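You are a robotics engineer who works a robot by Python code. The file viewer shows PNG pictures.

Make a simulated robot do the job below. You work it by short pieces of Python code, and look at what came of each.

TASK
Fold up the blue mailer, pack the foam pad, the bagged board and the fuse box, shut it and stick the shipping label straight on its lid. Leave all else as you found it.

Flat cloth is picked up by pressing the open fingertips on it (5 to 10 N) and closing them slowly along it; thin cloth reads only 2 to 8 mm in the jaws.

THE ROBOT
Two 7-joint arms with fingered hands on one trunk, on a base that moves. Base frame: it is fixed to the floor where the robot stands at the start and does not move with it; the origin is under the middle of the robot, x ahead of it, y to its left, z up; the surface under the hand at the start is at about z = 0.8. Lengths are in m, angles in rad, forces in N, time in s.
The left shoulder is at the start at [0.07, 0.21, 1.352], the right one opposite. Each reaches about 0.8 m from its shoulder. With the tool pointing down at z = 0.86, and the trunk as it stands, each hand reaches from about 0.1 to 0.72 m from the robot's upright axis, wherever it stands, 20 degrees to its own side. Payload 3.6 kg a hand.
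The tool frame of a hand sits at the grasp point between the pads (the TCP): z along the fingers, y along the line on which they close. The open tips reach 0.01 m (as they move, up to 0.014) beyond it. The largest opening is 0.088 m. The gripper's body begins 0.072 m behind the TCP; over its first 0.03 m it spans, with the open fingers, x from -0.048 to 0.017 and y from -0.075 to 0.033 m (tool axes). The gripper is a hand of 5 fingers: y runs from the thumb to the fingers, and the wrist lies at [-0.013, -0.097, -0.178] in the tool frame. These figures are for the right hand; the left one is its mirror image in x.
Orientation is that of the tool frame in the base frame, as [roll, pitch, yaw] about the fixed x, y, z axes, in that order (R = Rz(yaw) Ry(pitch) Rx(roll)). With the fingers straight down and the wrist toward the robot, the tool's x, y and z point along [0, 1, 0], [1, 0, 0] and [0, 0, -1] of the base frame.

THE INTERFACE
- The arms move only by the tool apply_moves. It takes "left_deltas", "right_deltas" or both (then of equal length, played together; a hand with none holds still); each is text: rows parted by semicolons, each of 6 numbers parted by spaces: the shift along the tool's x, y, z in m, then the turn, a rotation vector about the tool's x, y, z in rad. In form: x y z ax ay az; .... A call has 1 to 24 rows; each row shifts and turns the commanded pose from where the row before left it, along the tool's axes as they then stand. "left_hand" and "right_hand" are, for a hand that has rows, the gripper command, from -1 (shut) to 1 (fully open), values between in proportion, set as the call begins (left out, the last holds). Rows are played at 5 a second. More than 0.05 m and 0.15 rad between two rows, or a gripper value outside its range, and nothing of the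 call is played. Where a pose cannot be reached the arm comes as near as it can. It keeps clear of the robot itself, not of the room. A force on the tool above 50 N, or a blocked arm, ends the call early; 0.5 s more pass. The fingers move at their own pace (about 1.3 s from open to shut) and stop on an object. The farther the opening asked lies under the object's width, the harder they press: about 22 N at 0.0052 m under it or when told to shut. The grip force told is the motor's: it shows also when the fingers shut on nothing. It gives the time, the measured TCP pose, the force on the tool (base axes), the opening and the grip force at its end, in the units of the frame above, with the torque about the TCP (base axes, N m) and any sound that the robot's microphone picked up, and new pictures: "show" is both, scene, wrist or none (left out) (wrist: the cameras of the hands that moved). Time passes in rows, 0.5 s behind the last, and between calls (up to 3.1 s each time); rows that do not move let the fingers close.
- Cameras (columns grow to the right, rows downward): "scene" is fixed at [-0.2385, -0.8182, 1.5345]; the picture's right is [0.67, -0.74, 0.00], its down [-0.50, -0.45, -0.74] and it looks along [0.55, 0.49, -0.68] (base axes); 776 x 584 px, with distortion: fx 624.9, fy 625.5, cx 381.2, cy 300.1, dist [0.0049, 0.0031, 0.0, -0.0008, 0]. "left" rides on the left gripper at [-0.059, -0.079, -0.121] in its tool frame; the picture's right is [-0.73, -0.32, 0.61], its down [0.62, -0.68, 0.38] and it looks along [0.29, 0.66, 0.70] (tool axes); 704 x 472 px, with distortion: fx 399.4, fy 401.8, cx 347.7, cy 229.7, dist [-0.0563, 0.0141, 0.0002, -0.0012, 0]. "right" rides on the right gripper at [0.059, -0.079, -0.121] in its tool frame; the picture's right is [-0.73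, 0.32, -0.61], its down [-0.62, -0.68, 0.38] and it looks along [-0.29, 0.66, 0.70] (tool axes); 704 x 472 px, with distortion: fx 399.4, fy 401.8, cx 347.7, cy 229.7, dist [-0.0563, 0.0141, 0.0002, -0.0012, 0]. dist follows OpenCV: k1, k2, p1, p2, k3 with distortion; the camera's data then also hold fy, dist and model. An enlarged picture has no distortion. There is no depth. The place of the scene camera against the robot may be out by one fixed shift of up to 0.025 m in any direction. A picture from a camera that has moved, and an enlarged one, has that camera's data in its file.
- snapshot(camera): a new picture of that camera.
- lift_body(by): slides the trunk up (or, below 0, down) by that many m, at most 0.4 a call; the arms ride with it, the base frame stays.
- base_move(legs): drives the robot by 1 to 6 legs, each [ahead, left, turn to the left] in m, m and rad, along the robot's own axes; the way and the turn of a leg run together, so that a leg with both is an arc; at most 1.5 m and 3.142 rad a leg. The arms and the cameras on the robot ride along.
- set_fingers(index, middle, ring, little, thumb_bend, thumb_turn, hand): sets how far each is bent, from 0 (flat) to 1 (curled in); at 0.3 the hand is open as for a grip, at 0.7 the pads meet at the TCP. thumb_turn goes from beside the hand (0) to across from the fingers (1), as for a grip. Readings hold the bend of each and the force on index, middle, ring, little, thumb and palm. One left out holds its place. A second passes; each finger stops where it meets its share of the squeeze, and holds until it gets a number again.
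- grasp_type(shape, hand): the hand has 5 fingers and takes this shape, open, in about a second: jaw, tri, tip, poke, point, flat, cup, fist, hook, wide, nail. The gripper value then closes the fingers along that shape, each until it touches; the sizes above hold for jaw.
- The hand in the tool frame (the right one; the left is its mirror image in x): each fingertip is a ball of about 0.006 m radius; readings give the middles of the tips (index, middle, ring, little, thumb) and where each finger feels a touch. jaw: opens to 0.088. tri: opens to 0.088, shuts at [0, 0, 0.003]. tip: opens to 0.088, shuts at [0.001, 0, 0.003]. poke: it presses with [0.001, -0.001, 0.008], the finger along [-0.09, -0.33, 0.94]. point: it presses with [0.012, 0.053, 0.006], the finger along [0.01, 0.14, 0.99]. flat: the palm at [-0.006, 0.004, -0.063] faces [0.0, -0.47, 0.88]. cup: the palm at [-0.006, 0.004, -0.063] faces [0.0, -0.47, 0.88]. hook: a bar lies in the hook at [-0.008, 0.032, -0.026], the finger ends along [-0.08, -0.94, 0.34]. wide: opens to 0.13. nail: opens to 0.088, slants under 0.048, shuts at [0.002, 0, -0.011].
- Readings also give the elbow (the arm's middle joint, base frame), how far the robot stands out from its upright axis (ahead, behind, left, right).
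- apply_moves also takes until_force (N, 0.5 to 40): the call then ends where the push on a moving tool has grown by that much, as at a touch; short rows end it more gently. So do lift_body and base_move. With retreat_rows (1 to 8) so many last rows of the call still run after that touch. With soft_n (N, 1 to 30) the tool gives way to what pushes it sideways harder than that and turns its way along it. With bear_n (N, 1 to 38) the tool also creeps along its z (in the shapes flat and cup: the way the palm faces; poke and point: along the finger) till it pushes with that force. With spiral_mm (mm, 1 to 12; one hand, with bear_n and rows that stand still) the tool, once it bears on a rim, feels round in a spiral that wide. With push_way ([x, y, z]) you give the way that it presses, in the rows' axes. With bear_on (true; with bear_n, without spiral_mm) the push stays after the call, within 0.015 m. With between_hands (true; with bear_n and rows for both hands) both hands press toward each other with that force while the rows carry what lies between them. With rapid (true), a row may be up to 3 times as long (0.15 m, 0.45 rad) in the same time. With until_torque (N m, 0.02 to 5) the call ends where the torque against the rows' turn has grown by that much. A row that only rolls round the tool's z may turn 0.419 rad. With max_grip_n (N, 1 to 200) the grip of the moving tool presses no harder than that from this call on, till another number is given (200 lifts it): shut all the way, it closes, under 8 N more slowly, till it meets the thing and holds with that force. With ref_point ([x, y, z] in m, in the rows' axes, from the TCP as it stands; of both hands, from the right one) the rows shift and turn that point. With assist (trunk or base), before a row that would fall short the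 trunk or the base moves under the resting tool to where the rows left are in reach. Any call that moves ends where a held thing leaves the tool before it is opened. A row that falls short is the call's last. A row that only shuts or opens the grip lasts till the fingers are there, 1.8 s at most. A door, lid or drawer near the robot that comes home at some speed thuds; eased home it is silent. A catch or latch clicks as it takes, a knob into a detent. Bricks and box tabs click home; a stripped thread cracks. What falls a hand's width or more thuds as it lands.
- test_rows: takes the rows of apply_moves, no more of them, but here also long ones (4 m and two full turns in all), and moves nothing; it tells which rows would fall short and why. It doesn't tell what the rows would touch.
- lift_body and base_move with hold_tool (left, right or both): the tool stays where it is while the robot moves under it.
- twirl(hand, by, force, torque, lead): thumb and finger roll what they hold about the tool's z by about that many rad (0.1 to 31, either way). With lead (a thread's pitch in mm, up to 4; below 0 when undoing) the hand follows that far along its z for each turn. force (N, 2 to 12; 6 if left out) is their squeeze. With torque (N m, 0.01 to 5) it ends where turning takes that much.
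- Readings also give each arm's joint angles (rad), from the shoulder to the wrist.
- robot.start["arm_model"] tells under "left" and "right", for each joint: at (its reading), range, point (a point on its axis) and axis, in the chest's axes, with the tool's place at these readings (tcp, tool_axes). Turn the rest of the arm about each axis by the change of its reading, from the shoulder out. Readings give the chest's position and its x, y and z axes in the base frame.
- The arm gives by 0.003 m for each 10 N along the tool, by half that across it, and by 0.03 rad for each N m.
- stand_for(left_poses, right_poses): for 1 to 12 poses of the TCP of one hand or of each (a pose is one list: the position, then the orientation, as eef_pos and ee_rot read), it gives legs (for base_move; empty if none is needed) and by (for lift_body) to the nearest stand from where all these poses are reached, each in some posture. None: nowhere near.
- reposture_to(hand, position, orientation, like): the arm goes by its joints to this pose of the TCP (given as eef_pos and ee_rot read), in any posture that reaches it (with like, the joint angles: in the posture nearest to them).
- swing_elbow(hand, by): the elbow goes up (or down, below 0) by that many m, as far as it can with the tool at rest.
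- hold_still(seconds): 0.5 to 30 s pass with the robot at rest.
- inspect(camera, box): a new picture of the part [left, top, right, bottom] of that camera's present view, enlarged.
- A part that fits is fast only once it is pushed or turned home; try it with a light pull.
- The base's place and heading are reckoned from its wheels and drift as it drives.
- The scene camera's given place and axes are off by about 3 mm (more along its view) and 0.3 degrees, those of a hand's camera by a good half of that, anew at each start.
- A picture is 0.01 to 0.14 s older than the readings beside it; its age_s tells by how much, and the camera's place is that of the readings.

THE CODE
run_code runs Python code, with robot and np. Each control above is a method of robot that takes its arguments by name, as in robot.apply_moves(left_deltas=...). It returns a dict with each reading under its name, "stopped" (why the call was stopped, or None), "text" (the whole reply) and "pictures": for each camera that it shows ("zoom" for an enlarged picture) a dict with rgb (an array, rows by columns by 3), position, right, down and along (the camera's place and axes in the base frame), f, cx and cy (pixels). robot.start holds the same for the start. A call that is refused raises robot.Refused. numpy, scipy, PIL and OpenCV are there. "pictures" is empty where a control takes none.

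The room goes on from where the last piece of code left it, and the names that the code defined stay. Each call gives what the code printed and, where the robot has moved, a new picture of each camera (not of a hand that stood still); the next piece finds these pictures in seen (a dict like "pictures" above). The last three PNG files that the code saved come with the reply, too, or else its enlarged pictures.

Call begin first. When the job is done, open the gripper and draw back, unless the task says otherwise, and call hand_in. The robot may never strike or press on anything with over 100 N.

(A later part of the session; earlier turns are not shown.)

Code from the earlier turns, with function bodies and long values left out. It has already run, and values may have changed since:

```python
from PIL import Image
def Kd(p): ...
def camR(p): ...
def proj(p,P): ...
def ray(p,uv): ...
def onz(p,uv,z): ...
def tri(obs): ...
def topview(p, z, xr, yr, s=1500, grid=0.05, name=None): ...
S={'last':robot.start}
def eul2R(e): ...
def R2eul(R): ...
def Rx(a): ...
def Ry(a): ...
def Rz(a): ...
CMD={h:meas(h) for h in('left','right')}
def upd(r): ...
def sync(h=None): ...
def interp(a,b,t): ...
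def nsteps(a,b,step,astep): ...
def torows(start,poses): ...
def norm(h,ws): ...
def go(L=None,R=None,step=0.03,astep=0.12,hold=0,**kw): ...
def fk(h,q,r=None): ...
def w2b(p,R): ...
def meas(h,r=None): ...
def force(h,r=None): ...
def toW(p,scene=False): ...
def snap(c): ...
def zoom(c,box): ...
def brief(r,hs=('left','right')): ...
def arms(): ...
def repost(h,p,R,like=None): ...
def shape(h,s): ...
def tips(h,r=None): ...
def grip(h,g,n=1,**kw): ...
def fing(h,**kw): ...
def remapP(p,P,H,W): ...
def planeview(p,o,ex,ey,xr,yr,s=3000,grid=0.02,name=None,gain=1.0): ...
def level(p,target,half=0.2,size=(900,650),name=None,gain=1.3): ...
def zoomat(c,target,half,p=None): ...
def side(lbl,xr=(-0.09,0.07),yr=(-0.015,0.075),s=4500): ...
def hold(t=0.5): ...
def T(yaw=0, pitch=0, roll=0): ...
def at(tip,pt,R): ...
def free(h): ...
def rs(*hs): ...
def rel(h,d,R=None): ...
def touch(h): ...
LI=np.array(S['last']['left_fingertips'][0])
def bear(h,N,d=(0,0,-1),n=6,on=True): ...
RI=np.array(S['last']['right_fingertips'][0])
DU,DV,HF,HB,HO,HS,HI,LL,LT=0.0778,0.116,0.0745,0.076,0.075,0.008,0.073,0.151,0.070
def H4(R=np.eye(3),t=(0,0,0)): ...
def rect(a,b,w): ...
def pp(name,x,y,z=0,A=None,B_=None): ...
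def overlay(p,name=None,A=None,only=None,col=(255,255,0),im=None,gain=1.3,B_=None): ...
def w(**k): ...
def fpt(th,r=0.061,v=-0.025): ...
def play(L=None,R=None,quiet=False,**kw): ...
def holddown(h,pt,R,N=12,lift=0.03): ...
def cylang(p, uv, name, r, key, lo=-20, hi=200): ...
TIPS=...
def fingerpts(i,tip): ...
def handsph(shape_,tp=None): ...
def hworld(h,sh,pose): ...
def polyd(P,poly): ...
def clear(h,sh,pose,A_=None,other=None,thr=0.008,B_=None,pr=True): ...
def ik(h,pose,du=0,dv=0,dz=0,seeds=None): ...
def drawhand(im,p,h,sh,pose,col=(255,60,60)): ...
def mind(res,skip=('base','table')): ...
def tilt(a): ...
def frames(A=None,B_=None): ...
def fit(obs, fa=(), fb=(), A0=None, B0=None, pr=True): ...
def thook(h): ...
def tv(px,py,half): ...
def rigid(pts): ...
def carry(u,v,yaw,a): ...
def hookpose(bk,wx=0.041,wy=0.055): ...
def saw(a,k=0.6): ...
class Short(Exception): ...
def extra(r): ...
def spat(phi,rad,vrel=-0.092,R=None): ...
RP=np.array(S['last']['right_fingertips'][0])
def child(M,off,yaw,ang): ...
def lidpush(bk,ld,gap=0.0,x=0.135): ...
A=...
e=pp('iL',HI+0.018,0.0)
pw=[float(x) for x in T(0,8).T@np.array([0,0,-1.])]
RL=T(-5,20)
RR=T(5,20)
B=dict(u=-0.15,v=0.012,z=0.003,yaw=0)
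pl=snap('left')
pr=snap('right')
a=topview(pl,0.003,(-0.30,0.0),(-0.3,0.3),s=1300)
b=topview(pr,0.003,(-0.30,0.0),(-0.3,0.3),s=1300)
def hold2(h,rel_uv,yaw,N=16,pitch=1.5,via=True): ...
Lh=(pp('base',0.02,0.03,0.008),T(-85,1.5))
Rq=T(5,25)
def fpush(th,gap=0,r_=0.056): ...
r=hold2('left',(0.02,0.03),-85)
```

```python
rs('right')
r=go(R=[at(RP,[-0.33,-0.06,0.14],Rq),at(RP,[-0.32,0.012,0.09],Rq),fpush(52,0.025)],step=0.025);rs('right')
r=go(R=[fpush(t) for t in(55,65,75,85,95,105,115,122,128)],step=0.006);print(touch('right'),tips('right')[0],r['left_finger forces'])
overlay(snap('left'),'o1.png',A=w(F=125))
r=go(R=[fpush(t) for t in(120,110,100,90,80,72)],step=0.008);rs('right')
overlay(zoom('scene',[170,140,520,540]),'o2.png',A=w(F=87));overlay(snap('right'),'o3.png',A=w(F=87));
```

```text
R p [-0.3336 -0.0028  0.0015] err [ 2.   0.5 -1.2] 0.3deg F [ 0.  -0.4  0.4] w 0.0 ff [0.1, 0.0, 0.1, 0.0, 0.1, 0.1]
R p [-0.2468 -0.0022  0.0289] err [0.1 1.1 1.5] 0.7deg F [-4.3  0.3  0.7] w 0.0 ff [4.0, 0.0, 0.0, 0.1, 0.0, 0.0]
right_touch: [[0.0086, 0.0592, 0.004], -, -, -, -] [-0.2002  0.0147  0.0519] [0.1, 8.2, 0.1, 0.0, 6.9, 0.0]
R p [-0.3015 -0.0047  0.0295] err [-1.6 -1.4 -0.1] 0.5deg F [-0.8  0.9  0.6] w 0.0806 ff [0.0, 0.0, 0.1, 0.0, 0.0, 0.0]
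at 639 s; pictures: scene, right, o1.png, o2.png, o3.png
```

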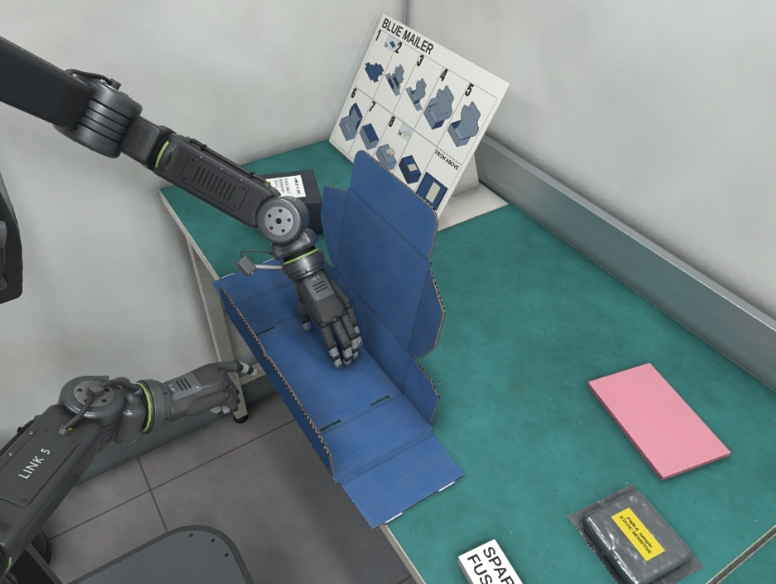

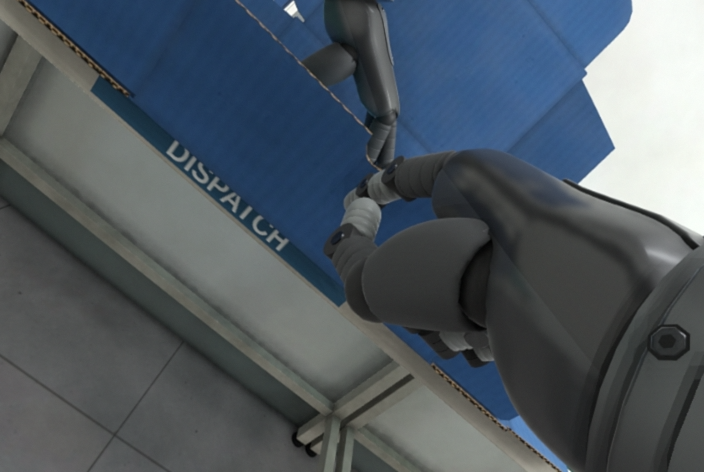

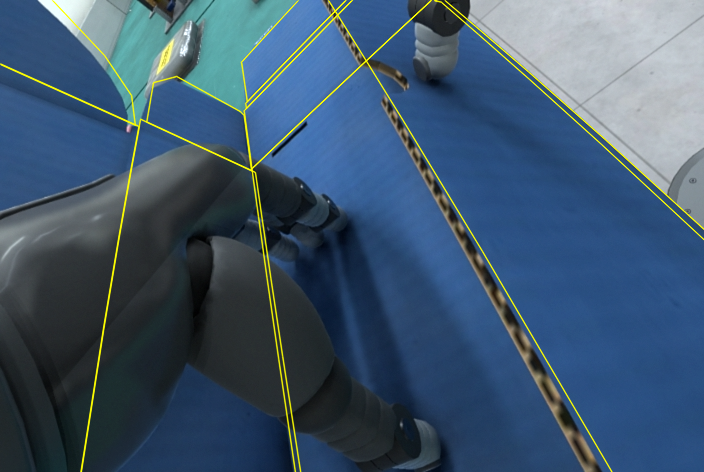

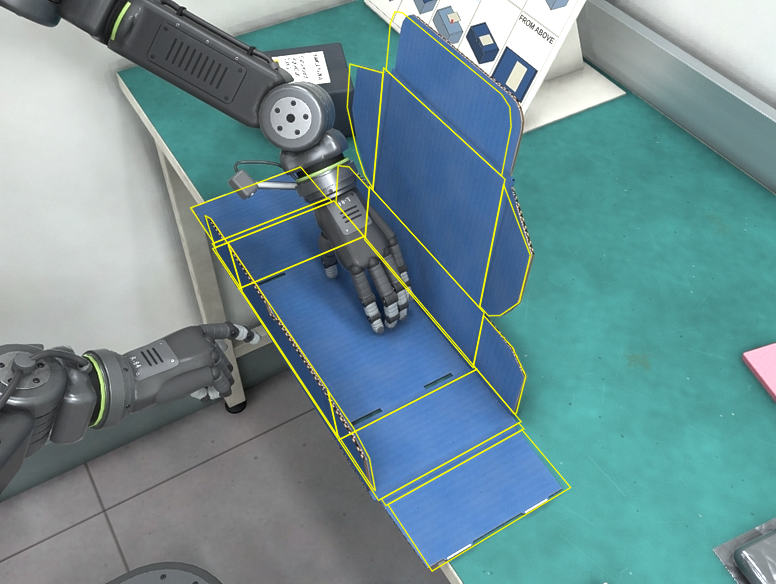

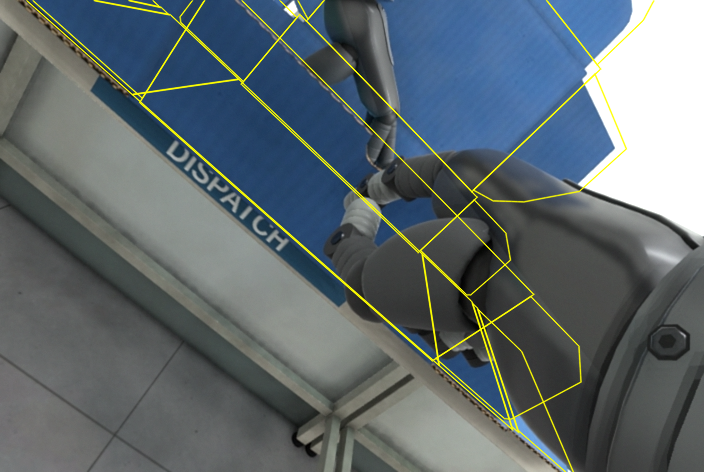

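```python
A.update(F=87,Bk=81,lid=-1)
SG={'eFL':1,'eFR':-1,'eBL':-1,'eBR':1}
def tipof(h,sh,i=0): return np.array(TIPS[sh][i])*([-1,1,1] if h=='left' else 1)
def earpose(h,e,th,yaw,pitch,gap=0,x=0.056,ht=0.046,A_=None):
    a=dict(A_ or A);a[e]=th
    return at(tipof(h,'point')+np.array([0,0.003,0]),pp(e,x,SG[e]*ht,-0.009-gap,a),T(yaw+B['yaw'],pitch)),a
oth=('left','jaw',meas('left'))
def worst(res,e): 
    v=[(d,k) for k,d in res.items() if not(k[0]==e and k[1] in('index3','index2'))];return min(v) if v else (0.03,None)
for e in('eFR','eBR'):
    for th in(0,30,60,90,110,130):
        out=[]
        for yaw in range(0,121,15):
            for pitch in(0,12,25):
                ps_,a=earpose('right',e,th,yaw,pitch);d,k=worst(clear('right','point',ps_,a,other=oth,thr=0.03,pr=False),e);out.append((round(d*1000),yaw,pitch))
        out.sort(key=lambda x:-x[0]);print(e,th,out[:9])
```

```text
eFR 0 [(19, 0, 25), (19, 15, 25), (18, 30, 25), (16, 45, 25), (14, 15, 12), (14, 30, 12), (14, 60, 25), (13, 0, 12), (13, 45, 12)]
eFR 30 [(19, 30, 25), (19, 45, 25), (18, 15, 25), (18, 60, 25), (16, 0, 25), (16, 75, 25), (14, 30, 12), (14, 45, 12), (14, 60, 12)]
eFR 60 [(20, 60, 25), (20, 75, 25), (19, 45, 25), (19, 90, 25), (17, 105, 25), (16, 30, 25), (15, 75, 12), (14, 60, 12), (14, 90, 12)]
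eFR 90 [(20, 90, 25), (20, 105, 25), (19, 75, 25), (19, 120, 25), (17, 60, 25), (15, 90, 12), (15, 105, 12), (15, 120, 12), (14, 45, 25)]
eFR 110 [(20, 105, 25), (19, 90, 25), (17, 75, 25), (15, 105, 12), (14, 90, 12), (14, 120, 25), (13, 60, 25), (12, 75, 12), (11, 105, 0)]
eFR 130 [(19, 105, 25), (16, 90, 25), (14, 105, 12), (12, 75, 25), (12, 90, 12), (11, 120, 25), (10, 75, 12), (10, 105, 0), (9, 90, 0)]
eBR 0 [(13, 120, 25), (11, 105, 25), (11, 120, 12), (10, 90, 25), (10, 105, 12), (9, 15, 25), (9, 30, 25), (9, 75, 25), (9, 90, 12)]
eBR 30 [(17, 120, 25), (16, 105, 25), (14, 90, 25), (13, 120, 12), (12, 90, 12), (12, 105, 12), (11, 75, 12), (11, 75, 25), (10, 60, 12)]
eBR 60 [(19, 105, 25), (19, 120, 25), (18, 90, 25), (17, 75, 25), (14, 60, 25), (14, 75, 12), (14, 90, 12), (13, 60, 12), (12, 45, 25)]
eBR 90 [(21, 75, 25), (20, 60, 25), (18, 45, 25), (18, 90, 25), (16, 60, 12), (16, 75, 12), (15, 30, 25), (15, 45, 12), (14, 30, 12)]
eBR 110 [(22, 60, 25), (21, 45, 25), (21, 75, 25), (17, 45, 12), (17, 60, 12), (16, 30, 12), (16, 30, 25), (15, 15, 12), (14, 0, 12)]
eBR 130 [(23, 45, 25), (22, 60, 25), (18, 30, 12), (18, 45, 12), (17, 15, 12), (17, 60, 12), (16, 0, 12), (13, 0, 0), (13, 15, 0)]
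at 639 s; pictures: none, as the robot has not moved
```

```python
def earyaw(h,e,th):
    y=30+0.48*th if e[1]=='F' else float(np.interp(th,[0,50,90,130],[78,78,62,46]))
    return y if h=='right' else -y
def earp(h,e,th,gap=0,**k): return earpose(h,e,th,earyaw(h,e,th),22,gap,**k)[0]
e='eFR'
for th in(0,60,130): print(ik('right',earp('right',e,th))[:2])
r=go(R=[earp('right',e,0,0.035)],step=0.02);rs('right')
r=go(R=[earp('right',e,t) for t in range(0,129,8)],step=0.007,astep=0.08);print(touch('right'),r['left_finger forces'])
overlay(snap('left'),'o1.png',A=w(eFR=128))
r=go(R=[earp('right',e,t) for t in(118,108,98,88,78,68)],step=0.008);rs('right')
overlay(snap('left'),'o2.png',A=w(eFR=90));overlay(snap('right'),'o3.png',A=w(eFR=90));
```

```text
(np.float64(0.0), array([-0.64,  0.69, -0.33,  1.9 ,  0.13, -0.03,  0.21]))
(np.float64(0.0), array([ 0.16,  1.  , -1.06,  1.64, -0.47,  0.28,  1.06]))
(np.float64(0.0), array([ 0.67,  0.76, -1.46,  1.29, -0.69,  0.77,  1.17]))
R p [-0.3085 -0.1873  0.0271] err [1.8 1.5 0.5] 0.5deg F [-0.   0.4  1. ] w 0.0806 ff [0.0, 0.0, 0.1, 0.0, 0.0, 0.0]
  >> right hand out of reach, approached as far as the arm can: row 2 (row 2: joint 3, 7 at its end (1 is at the shoulder); short by 0.005 m and 0.035 rad)
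L p [-0.127   0.0425  0.0109] err [0. 0. 0.] 0.0deg F [-2.2  2.9 17. ] w 0.0779 ff [0.0, 12.1, 0.1, 0.1, 4.6, 0.1]
R p [-0.1868 -0.1644  0.0341] err [0. 0. 0.] 0.0deg F [-1.1 -0.1  0.8] w 0.0 ff [0.9, 0.1, 0.0, 0.0, 0.1, 0.0]
Traceback (most recent call last):
  File "code83", line 9, in <module>
    r=go(R=[earp('right',e,t) for t in range(0,129,8)],step=0.007,astep=0.08);print(touch('right'),r['left_finger forces'])
  File "code3", line 78, in go
    return play(PL if L is not None else None,PR if R is not None else None,**kw)
  File "code31", line 21, in play
    extra(r);i+=24
    ~~~~~^^^
  File "code61", line 7, in extra
    sync();brief(r);raise Short('fell short')
                    ^^^^^^^^^^^^^^^^^^^^^^^^^
Short: fell short
at 652 s; pictures: scene, right
```

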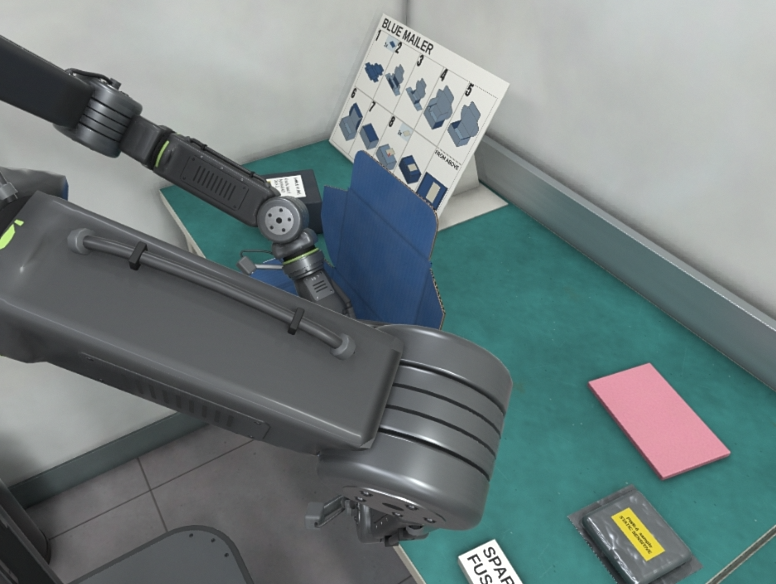

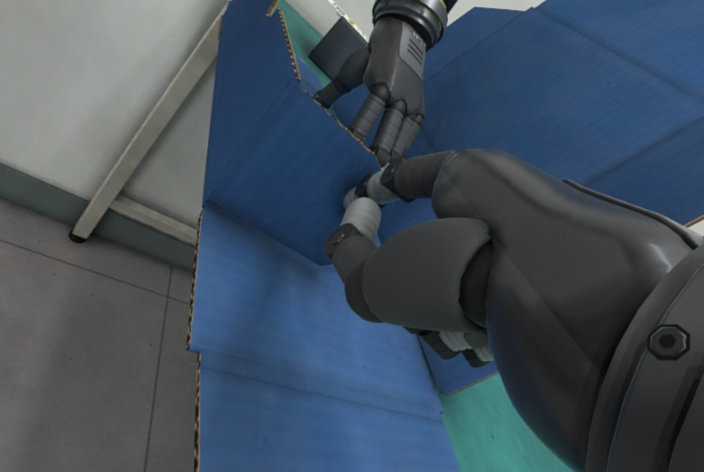

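```python
arms()
S['lax']=True
r=upd(robot.swing_elbow(hand='right',by=-0.12));extra(r);arms();brief(r)
S['lax']=False
```

```text
left q [0.686, 0.492, -1.365, 1.307, 1.459, -0.661, -0.99] elbowW [-0.3063  0.3354  0.3199]
right q [1.225, 0.768, -2.546, 1.557, -1.958, -0.627, 3.025] elbowW [-0.2818 -0.4089  0.4337]
chestW [-0.5609  0.0024  0.5353] base [-0.2412, -0.2259, -0.272]
  >> right hand out of reach, approached as far as the arm can: row 1
left q [0.686, 0.492, -1.367, 1.307, 1.457, -0.661, -0.988] elbowW [-0.3058  0.334   0.3184]
right q [1.225, 0.768, -2.546, 1.557, -1.96, -0.627, 3.025] elbowW [-0.2818 -0.4089  0.4337]
chestW [-0.5609  0.0024  0.5353] base [-0.2412, -0.2259, -0.272]
L p [-0.127   0.0425  0.0109] err [0. 0. 0.] 0.0deg F [-1.8  3.6 16.7] w 0.0779 ff [0.0, 8.8, 0.0, 0.1, 7.5, 0.1]
R p [-0.1869 -0.1643  0.034 ] err [-0.1  0.1 -0.1] 0.0deg F [-0.6 -0.7  0.9] w 0.0 ff [0.6, 0.1, 0.0, 0.0, 0.0, 0.1]
at 655 s; pictures: scene
```

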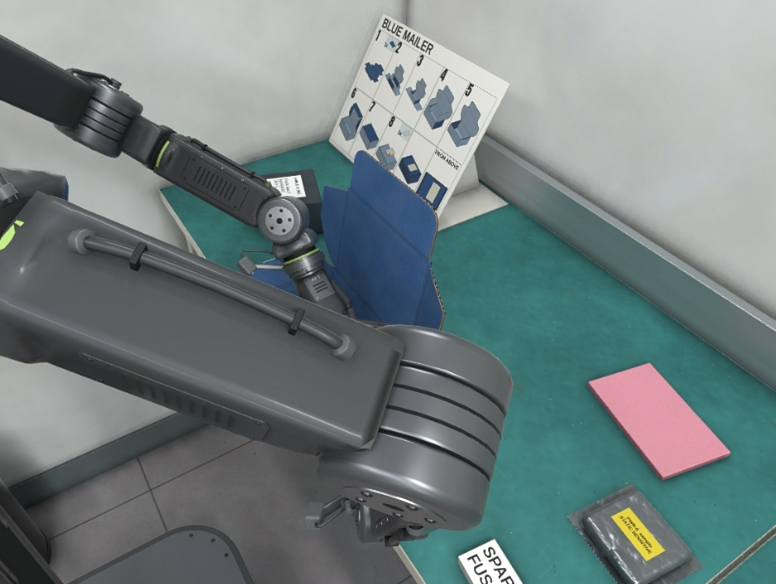

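```python
sync('right')
r=go(R=[earp('right',e,70,0.004),earp('right',e,50,0.012),earp('right',e,40,0.04)],step=0.012);rs('right');arms()
r=go(R=rel('right',[-0.02,-0.08,0.16],T(50,15)));rs('right');arms()
QS=[0.3,0.9,-0.8,1.8,1.4,-0.6,-0.9]
r=repost('right',[-0.20,-0.30,0.20],T(65,18),like=QS);arms();rs('right')
overlay(snap('left'),'o2.png',A=w(eFR=50));
```

```text
R p [-0.2555 -0.2166  0.0275] err [-0.4  0.2 -1.3] 0.4deg F [-0.   1.2 -0.5] w 0.0806 ff [0.0, 0.0, 0.0, 0.0, 0.0, 0.1]
left q [0.689, 0.494, -1.367, 1.312, 1.454, -0.663, -0.979] elbowW [-0.306   0.3357  0.3189]
right q [0.864, 1.108, -2.213, 1.766, -1.71, -0.599, 2.616] elbowW [-0.3832 -0.4726  0.4182]
chestW [-0.5618  0.0027  0.5332] base [-0.2412, -0.2259, -0.272]
R p [-0.275  -0.2977  0.1874] err [ 0.5 -1.2 -0.1] 0.5deg F [ 0.8 -0.7 -0.1] w 0.0806 ff [0.0, 0.1, 0.0, 0.0, 0.0, 0.1]
left q [0.689, 0.497, -1.367, 1.319, 1.449, -0.663, -0.972] elbowW [-0.3047  0.3349  0.3187]
right q [-0.391, 1.894, -0.754, 2.229, -2.0, -0.412, 2.995] elbowW [-0.4444 -0.5039  0.5949]
chestW [-0.5614  0.0021  0.5323] base [-0.2412, -0.2259, -0.272]
R p [-0.2003 -0.3011  0.1996] err [-0.3 -1.1 -0.4] 0.2deg F [0.4 0.3 0.3] w 0.0806 ff [0.0, 0.0, 0.0, 0.0, 0.1, 0.1]
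left q [0.686, 0.496, -1.363, 1.312, 1.457, -0.66, -0.984] elbowW [-0.3061  0.3341  0.3184]
right q [-0.625, 1.389, 0.084, 1.936, 2.339, -0.67, -1.527] elbowW [-0.4982 -0.5093  0.4744]
chestW [-0.5605  0.0015  0.5339] base [-0.2412, -0.2259, -0.272]
at 668 s; pictures: scene, right, o2.png
```

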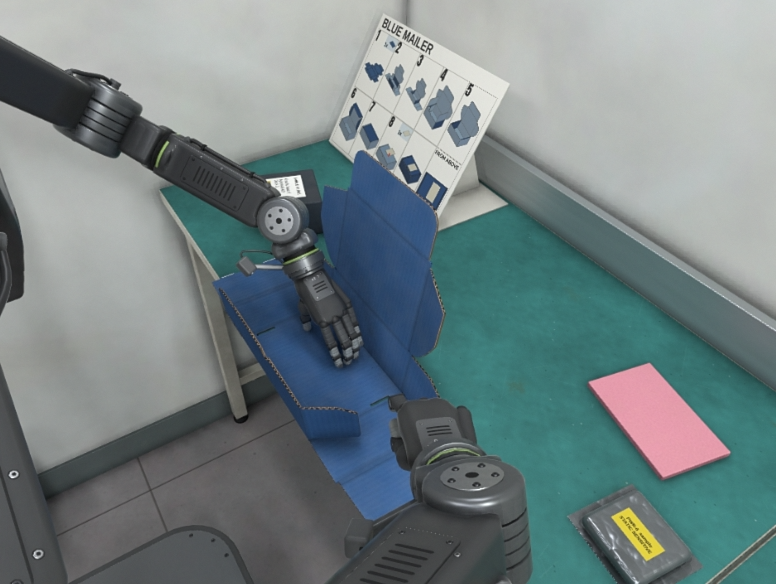

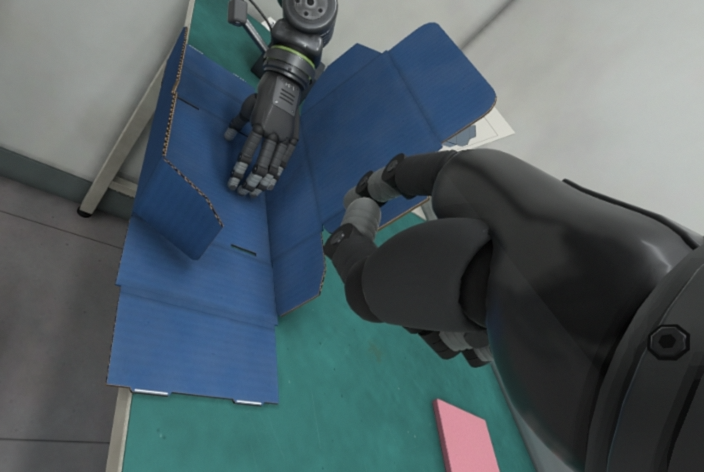

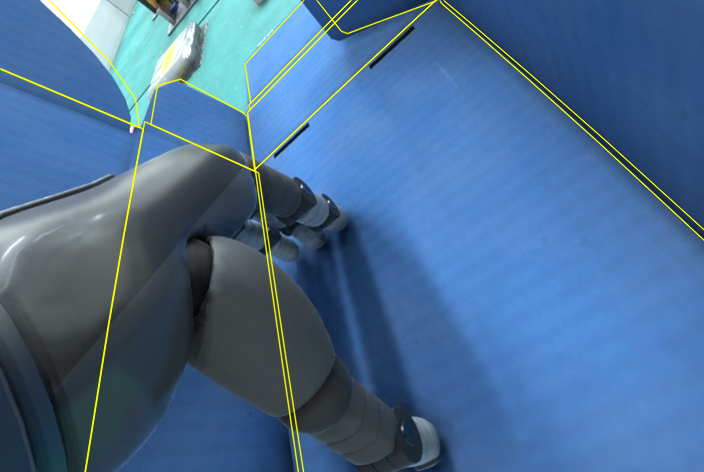

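```python
def test(L=None,R=None):
    a={}
    if L is not None:a['left_deltas']=torows(CMD['left'],norm('left',L)[:24])
    if R is not None:a['right_deltas']=torows(CMD['right'],norm('right',R)[:24])
    r=robot.test_rows(**a);print('  TEST:',r['text'].replace('\n',' | ')[:400]);return r
A['eFR']=52
def earyaw(h,e,th):
    y=float(np.interp(th,[0,50,90,130],[45,58,72,86])) if e[1]=='F' else float(np.interp(th,[0,50,90,130],[76,76,62,48]))
    return y if h=='right' else -y
pre=earp('right',e,50,0.025)
path=[(pre[0]+[0,-0.02,0.06],pre[1]),pre]+[earp('right',e,t) for t in range(56,129,8)]
test(R=path)
r=go(R=path[:2],step=0.02);rs('right');arms()
r=go(R=path[2:],step=0.007,astep=0.08);print(touch('right'),r['left_finger forces']);arms()
overlay(snap('left'),'o1.png',A=w(eFR=128))
r=go(R=[earp('right',e,t) for t in(118,108,98,88,78)]+[earp('right',e,75,0.025)],step=0.008);rs('right')
overlay(snap('left'),'o2.png',A=w(eFR=90));overlay(snap('right'),'o3.png',A=w(eFR=90));
```

```text
TEST: every row is in reach | right fingertips at the last pose, as now bent (base frame): [[0.108, -0.4, 0.853], [0.102, -0.474, 0.874], [0.113, -0.482, 0.878], [0.122, -0.486, 0.881], [0.094, -0.429, 0.863]]
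R p [-0.2235 -0.2054  0.0307] err [2.2 2.1 0.7] 0.2deg F [ 0.1 -0.4  0. ] w 0.0806 ff [0.1, 0.0, 0.0, 0.0, 0.0, 0.0]
left q [0.688, 0.496, -1.365, 1.314, 1.452, -0.661, -0.979] elbowW [-0.3049  0.3325  0.3207]
right q [-0.265, 0.857, -0.468, 1.669, 2.049, -0.499, -1.684] elbowW [-0.5196 -0.4314  0.3222]
chestW [-0.5606  0.0018  0.5337] base [-0.2412, -0.2259, -0.272]
R p [-0.1768 -0.1221  0.0301] err [-1.3 -1.3 -1.3] 0.4deg F [ 0.5 -1.1  0.7] w 0.0806 ff [0.9, 0.0, 0.0, 0.1, 0.0, 0.0]
right_touch: [[0.0152, 0.0571, 0.0038], -, -, -, -] [0.0, 8.1, 0.0, 0.0, 7.9, 0.1]
left q [0.688, 0.496, -1.367, 1.316, 1.449, -0.66, -0.974] elbowW [-0.3049  0.3325  0.3207]
right q [0.204, 0.665, -0.738, 1.412, 1.852, -0.904, -1.658] elbowW [-0.4206 -0.3802  0.2904]
chestW [-0.56    0.0023  0.534 ] base [-0.2412, -0.2259, -0.272]
R p [-0.1954 -0.1955  0.0311] err [-0.6 -0.9 -0.1] 0.3deg F [-0.4 -0.8  0.4] w 0.0806 ff [0.1, 0.1, 0.0, 0.1, 0.0, 0.1]
at 685 s; pictures: scene, right, o1.png, o2.png, o3.png
```

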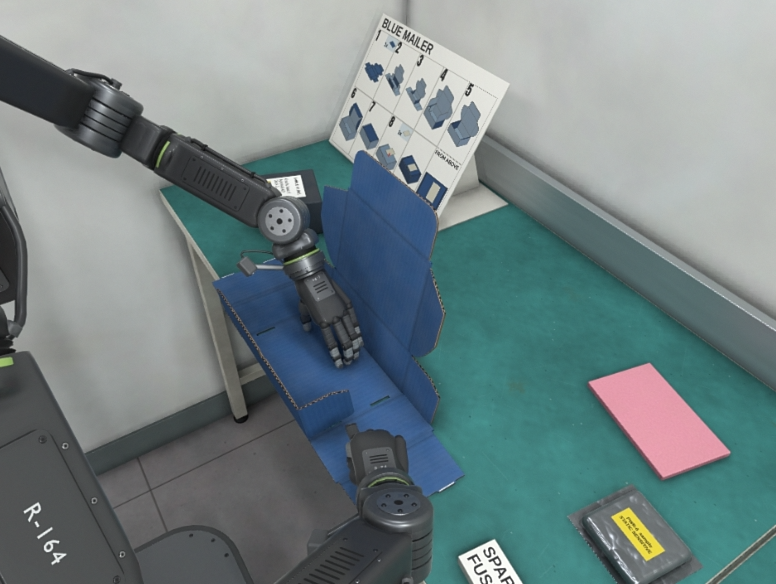

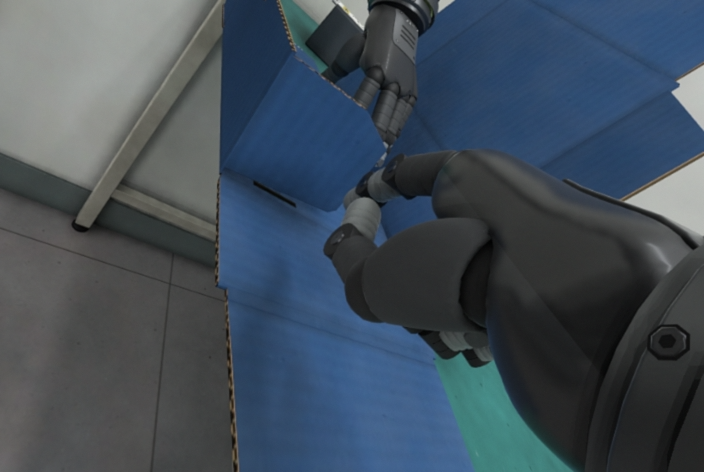

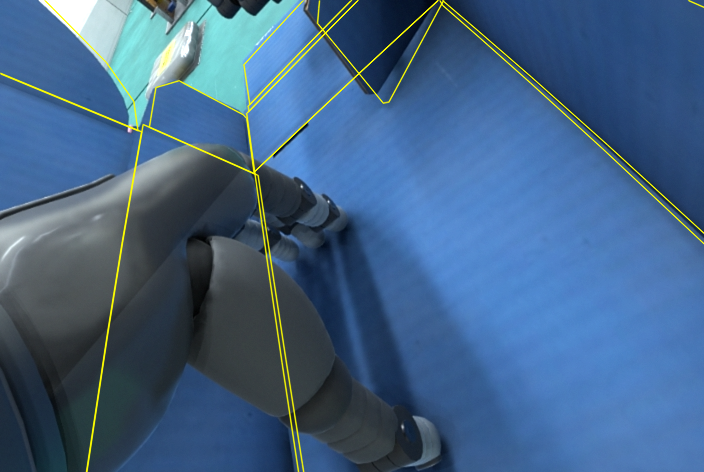

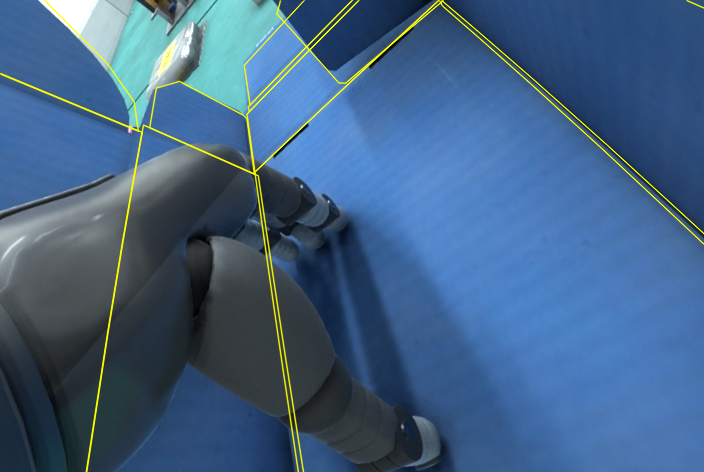

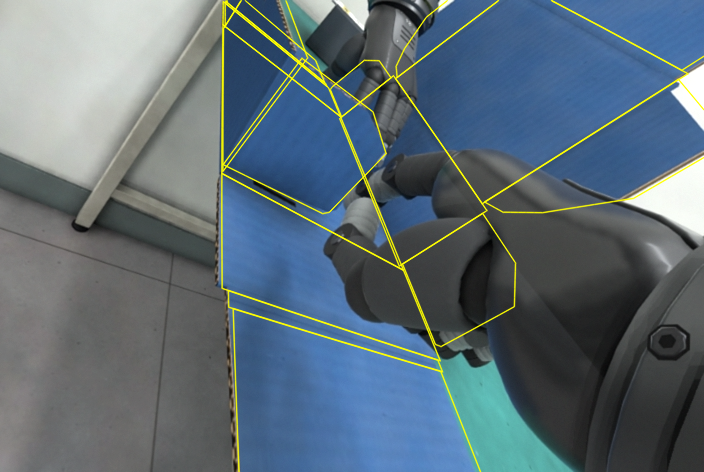

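```python
A.update(F=84,eFR=86)
r=go(R=[earp('right',e,t,ht=0.036) for t in(84,95,105,115,125,132,136)],step=0.008,astep=0.08);print(touch('right'))
r=go(R=[earp('right',e,t,ht=0.036) for t in(120,105,90)]+[earp('right',e,80,0.03)],step=0.01);rs('right')
A['eFR']=92
e='eBR'
pre=earp('right',e,0,0.02,ht=0.04)
path=[(pre[0]+[-0.10,-0.07,0.03],T(70,22)),(pre[0]+[0,-0.06,0.0],pre[1]),pre]+[earp('right',e,t,ht=0.04) for t in range(0,133,12)]
test(R=path)
for p_ in path[:3]: clear('right','point',p_,thr=0.012)
print([ik('right',p_)[0] for p_ in path[1:5]])
overlay(snap('left'),'o2.png');
```

```text
R p [-0.1811 -0.1159  0.0234] err [-0.2 -1.7  0.1] 0.3deg F [ 0.9 -0.5 -0.4] w 0.0 ff [1.1, 0.0, 0.0, 0.0, 0.1, 0.1]
right_touch: [[0.015, 0.0571, 0.004], -, -, -, -]
R p [-0.1934 -0.1961  0.0335] err [-0.5 -0.5 -0.2] 0.2deg F [ 0.5  0.1 -1.5] w 0.0 ff [0.1, 0.1, 0.0, 0.0, 0.1, 0.0]
  TEST: right hand would fall short: row 2 (row 2: the arm is stretched; short by 0.013 m and 0.017 rad; another posture of the arm reaches the last pose; with assist the robot looks for a place from which the rows are in reach) | right fingertips at the last pose, as now bent (base frame): [[0.175, -0.414, 0.849], [0.125, -0.47, 0.872], [0.129, -0.482, 0.876], [0.134, -0.492, 0.879], [0.146, -0.429, 0.86
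right point | 
right point | 
right point | 
[np.float64(0.069), np.float64(0.0), np.float64(0.0), np.float64(0.0)]
at 696 s; pictures: scene, right, o2.png
```

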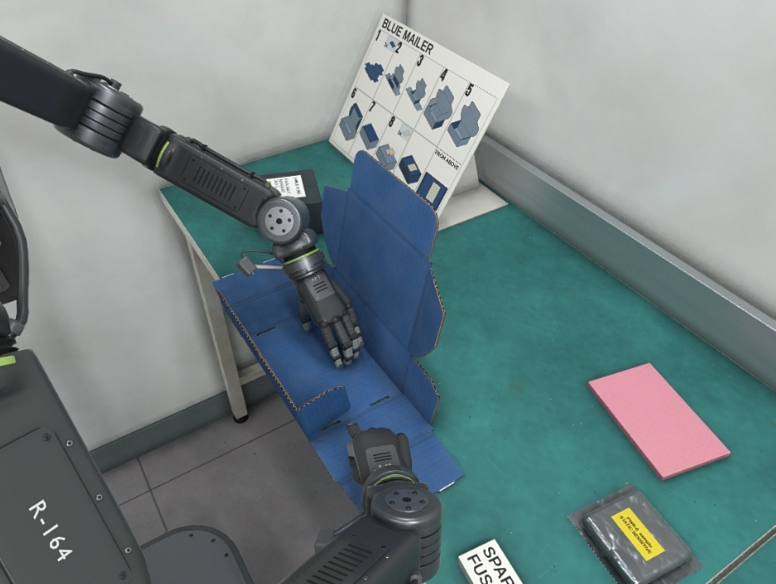

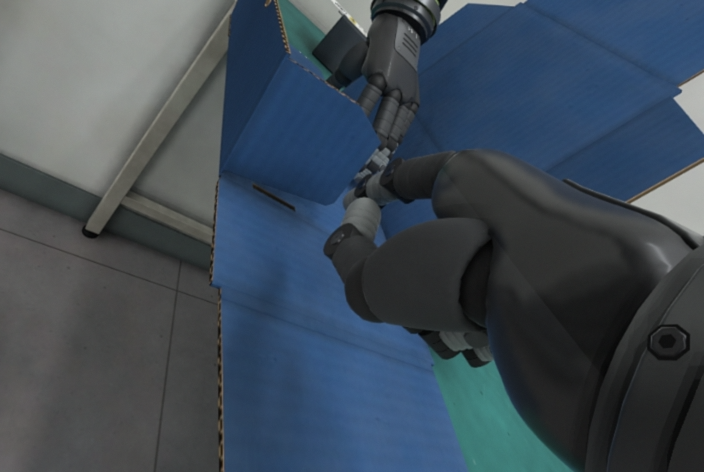

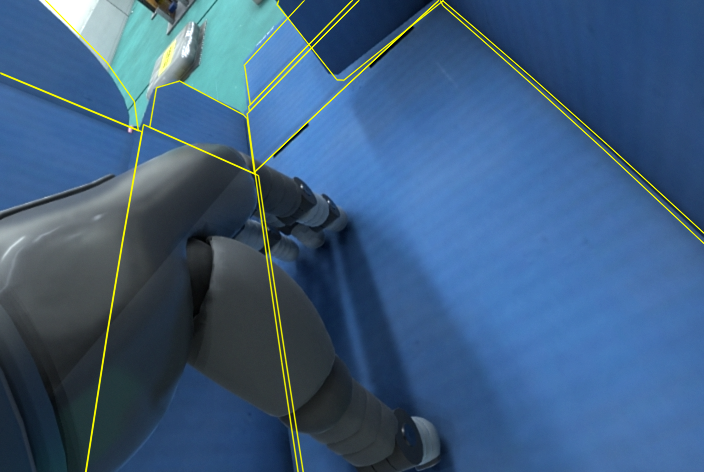

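```python
A.update(F=81,eFR=95)
def earyaw(h,e,th):
    y=float(np.interp(th,[0,50,90,130],[45,58,72,86])) if e[1]=='F' else float(np.interp(th,[0,50,90,130],[66,72,62,50]))
    return y if h=='right' else -y
pre=earp('right',e,0,0.018,ht=0.04)
path=[(pre[0]+[-0.10,-0.05,0.02],pre[1]),(pre[0]+[0,-0.045,0.0],pre[1]),pre]+[earp('right',e,t,ht=0.038) for t in range(0,133,11)]
rr=test(R=path)
for p_ in path[:3]: clear('right','point',p_,thr=0.012)
clear('right','point',path[-1],w(eBR=132),other=('left','jaw',meas('left')),thr=0.012)
if 'every row' in rr['text']:
    r=go(R=path[:3],step=0.015);rs('right')
    r=go(R=path[3:],step=0.007,astep=0.08);print(touch('right'),r['left_finger forces']);arms()
    overlay(snap('left'),'o1.png',A=w(eBR=132))
    r=go(R=[earp('right',e,t,ht=0.038) for t in(120,105,90)]+[earp('right',e,85,0.035)],step=0.01);rs('right')
    overlay(snap('left'),'o2.png',A=w(eBR=92));overlay(snap('right'),'o3.png',A=w(eBR=92));
```

```text
TEST: every row is in reach | right fingertips at the last pose, as now bent (base frame): [[0.175, -0.414, 0.847], [0.127, -0.471, 0.87], [0.131, -0.484, 0.874], [0.136, -0.493, 0.877], [0.146, -0.43, 0.859]]
right point | 
right point | 
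right point | eBR/thumb3:7 eBR/index2:8 eBR/index1:9
right point | eBR/index3:3 eFR/thumb2:6 eBR/index2:8 eFR/thumb3:8 eFR/thumb1:10
R p [-0.0503 -0.2062  0.0185] err [ 1.2 -1.6  0.1] 0.3deg F [-0.3 -0.3  0.4] w 0.0 ff [0.0, 0.1, 0.0, 0.0, 0.1, 0.1]
R p [-0.1387 -0.1111  0.0278] err [-2.4  0.7  0.1] 0.2deg F [-0.9 -1.2  0.2] w 0.0806 ff [1.0, 0.0, 0.0, 0.0, 0.0, 0.0]
right_touch: [[0.0084, 0.0572, 0.0048], -, -, -, -] [0.0, 8.7, 0.0, 0.0, 7.0, 0.0]
left q [0.688, 0.496, -1.365, 1.314, 1.452, -0.66, -0.977] elbowW [-0.3058  0.3335  0.3204]
right q [0.147, 0.714, -0.876, 1.585, 1.436, -0.211, -0.909] elbowW [-0.4379 -0.3901  0.2925]
chestW [-0.5608  0.0034  0.5339] base [-0.2412, -0.2259, -0.272]
R p [-0.1311 -0.1951  0.0366] err [-1.5  0.1  0.1] 0.2deg F [-0.  -0.2  0.2] w 0.0806 ff [0.0, 0.0, 0.0, 0.1, 0.1, 0.1]
at 714 s; pictures: scene, right, o1.png, o2.png, o3.png
```

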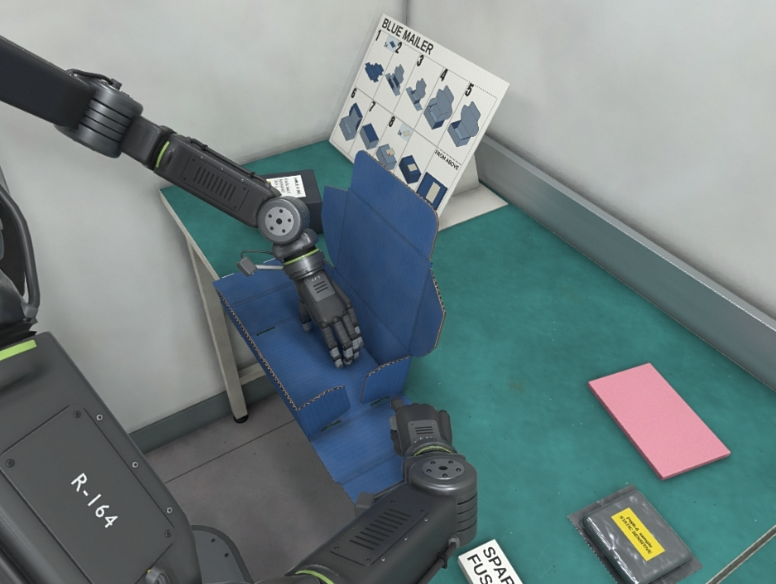

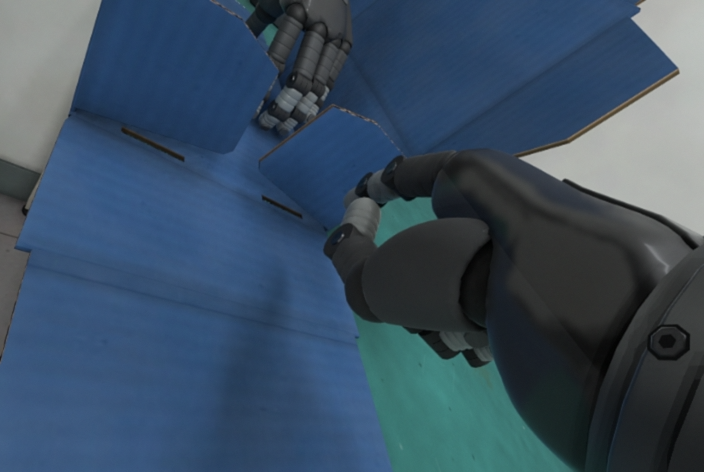

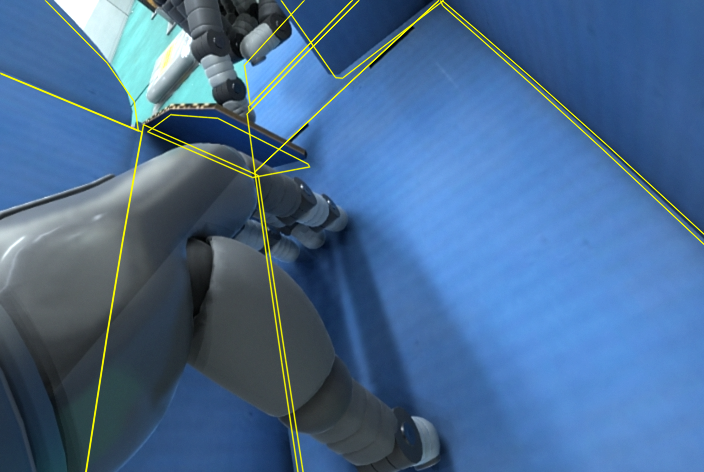

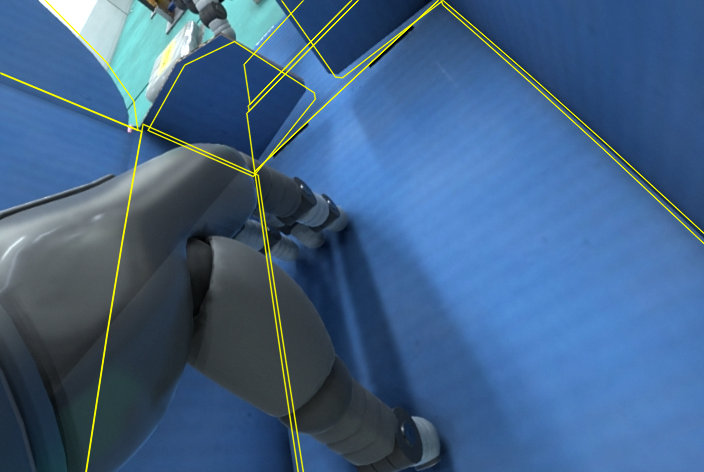

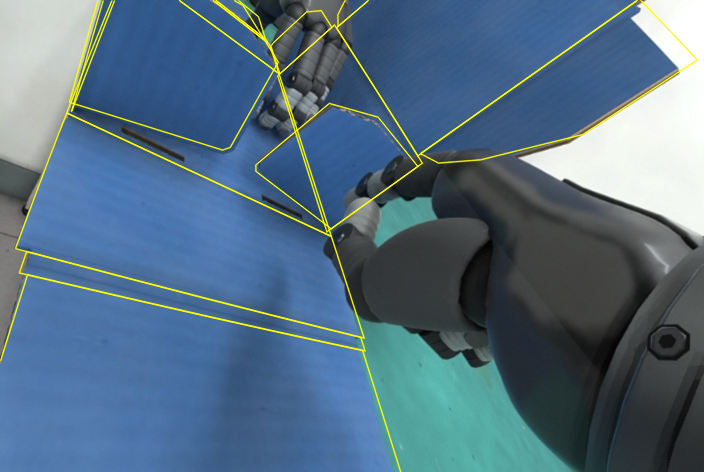

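```python
A.update(eBR=91,Bk=79,F=80)
sync('left');r=go(L=rel('left',[0,0,0.02]),quiet=True);rs('left')
shape('left','jaw');grip('left',1,3,quiet=True);rs('left')
Lh=(pp('base',0.015,0.085,0.008),T(-85,1.5));clear('left','jaw',Lh,thr=0.015)
r=hold2('left',(0.015,0.085),-85,via=False)
r=go(R=([-0.20,-0.29,0.10],T(75,20)));rs('right')
thook('right')
TH=np.array(S['last']['right_fingertips'][4])
def sidehook(h,o,psi,x,urel=0.0,yaw=84,pitch=20,gap=0):
    s='L' if h=='left' else 'R';sg=1 if h=='left' else -1
    a=w(**{'o'+s:o,'s'+s:psi/2,'i'+s:psi/2})
    return at(TH*([-1,1,1] if h=='left' else 1),pp('i'+s,x,-sg*urel,-0.009-gap,a),T(-sg*yaw+B['yaw'],pitch)),a
oth=('left','jaw',meas('left'))
for o,psi,x,ur in((0,0,0.061,-0.063),(7,4,0.062,-0.01),(20,20,0.058,-0.01),(40,32,0.053,-0.01),(65,33,0.052,-0.01),(88,34,0.052,-0.01),(91,60,0.054,-0.01),(91,90,0.054,-0.01),(91,120,0.054,-0.01)):
    p_,a=sidehook('right',o,psi,x,ur);print(o,psi,p_[0],ik('right',p_)[0],end=' ');clear('right','thook',p_,a,other=oth,thr=0.008)
```

```text
left jaw | oL/thumb3:0 base/middle3:1 base/index3:2 table/thumb3:3 base/ring3:4 table/middle3:4 table/index3:5 table/ring3:7 base/thumb3:14 base/middle2:14
  STOP: stopped in row 10 (left hand): the force on the tool changed by as much as was asked; the commanded pose now l
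L p [-0.1335  0.0976  0.0119] err [0. 0. 0.] 0.0deg F [ 0.2 -0.8  0.8] w 0.0869 ff [0.1, 0.0, 0.0, 0.1, 1.4, 0.0]
L p [-0.1339  0.096   0.0117] err [-0.4 -1.6 -0.2] 0.4deg F [-0.4  1.1 15.8] w 0.0819 ff [0.0, 9.1, 0.0, 0.1, 5.9, 0.1]
R p [-0.1998 -0.2879  0.099 ] err [ 0.2  2.1 -1. ] 0.2deg F [-0.1  0.2  0.1] w 0.0806 ff [0.0, 0.0, 0.0, 0.0, 0.0, 0.1]
[0.0003, -0.0272, -0.012]
0 0 [-0.2096 -0.2185 -0.008 ] 0.0 right thook | iR/thumb3:-2 iR/thumb2:0 table/thumb3:2 table/thumb2:3
7 4 [-0.1566 -0.2192  0.0144] 0.0 right thook | iR/thumb3:0 iR/thumb2:2
20 20 [-0.1566 -0.2012  0.0607] 0.0 right thook | iR/thumb3:0 iR/thumb2:5
40 32 [-0.1566 -0.16    0.1025] 0.0 right thook | iR/thumb3:-1
65 33 [-0.1566 -0.1076  0.1279] 0.0 right thook | iR/thumb3:-1 iR/ring2:4 iR/ring3:4 iR/middle3:5 iR/index2:7 iR/middle2:7 iR/index3:7
88 34 [-0.1566 -0.0539  0.1303] 0.0 right thook | iR/thumb3:-1 iR/middle2:6 iR/middle3:6
91 60 [-0.1566 -0.0255  0.1141] 0.0 right thook | iR/thumb3:0
91 90 [-0.1566 -0.0133  0.0866] 0.0 right thook | iR/thumb2:-1 iR/thumb3:0
91 120 [-0.1566 -0.0161  0.057 ] 0.0 right thook | iR/thumb2:-8 iR/thumb3:-8 iR/thumb1:7
at 736 s; pictures: scene, right, left
```

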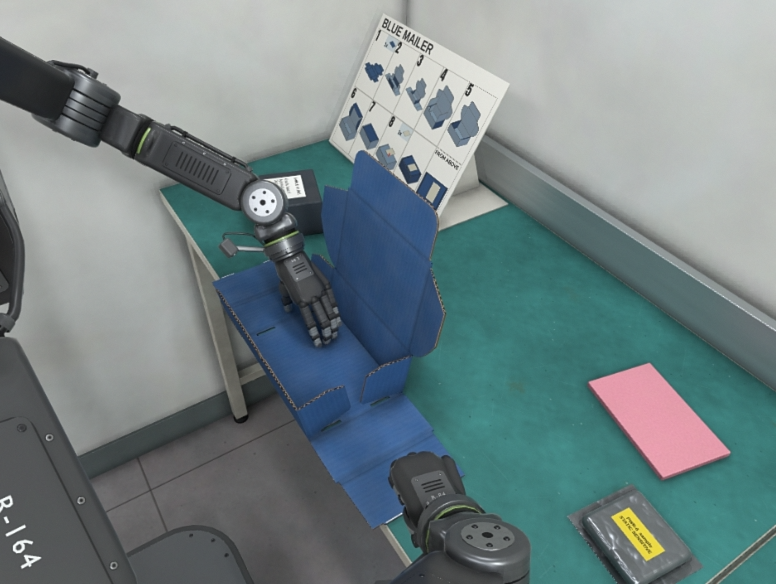

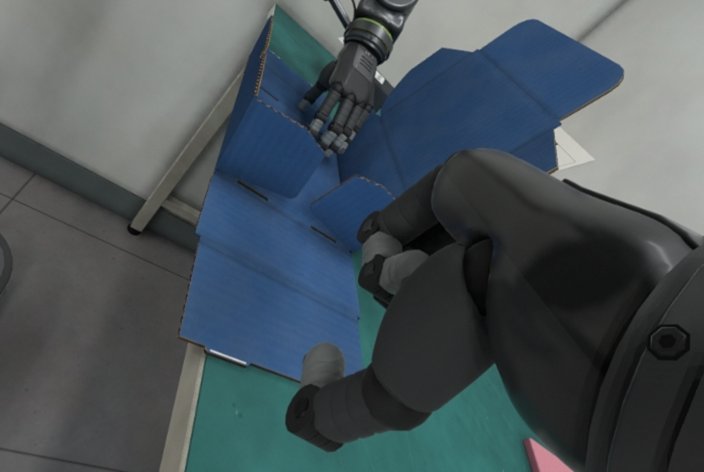

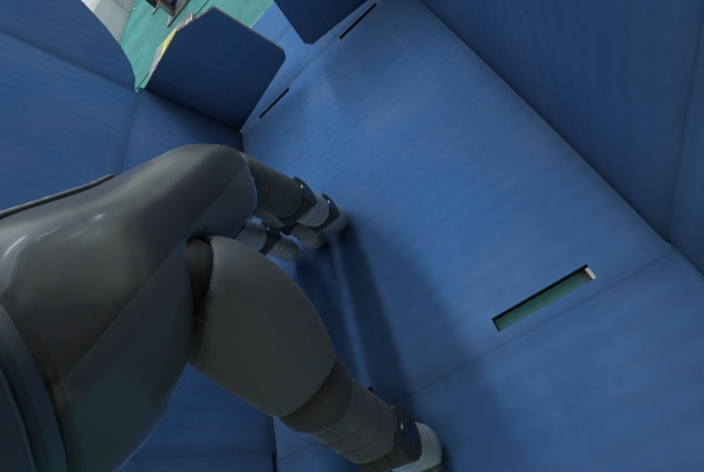

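```python
import inspect as _ins
print(A, B)
p=snap('scene')
overlay(p,'ov.png')
```

```text
{'F': 80, 'Bk': 79, 'lid': -1, 'tuck': 0, 'eFL': 0, 'eFR': 95, 'eBL': 0, 'eBR': 91, 'wL': 0, 'wR': 13, 'oL': 0, 'oR': 0, 'sL': 0, 'sR': 0, 'iL': 0, 'iR': 0} {'u': -0.15, 'v': 0.012, 'z': 0.003, 'yaw': 0}
at 738 s; pictures: ov.png
```

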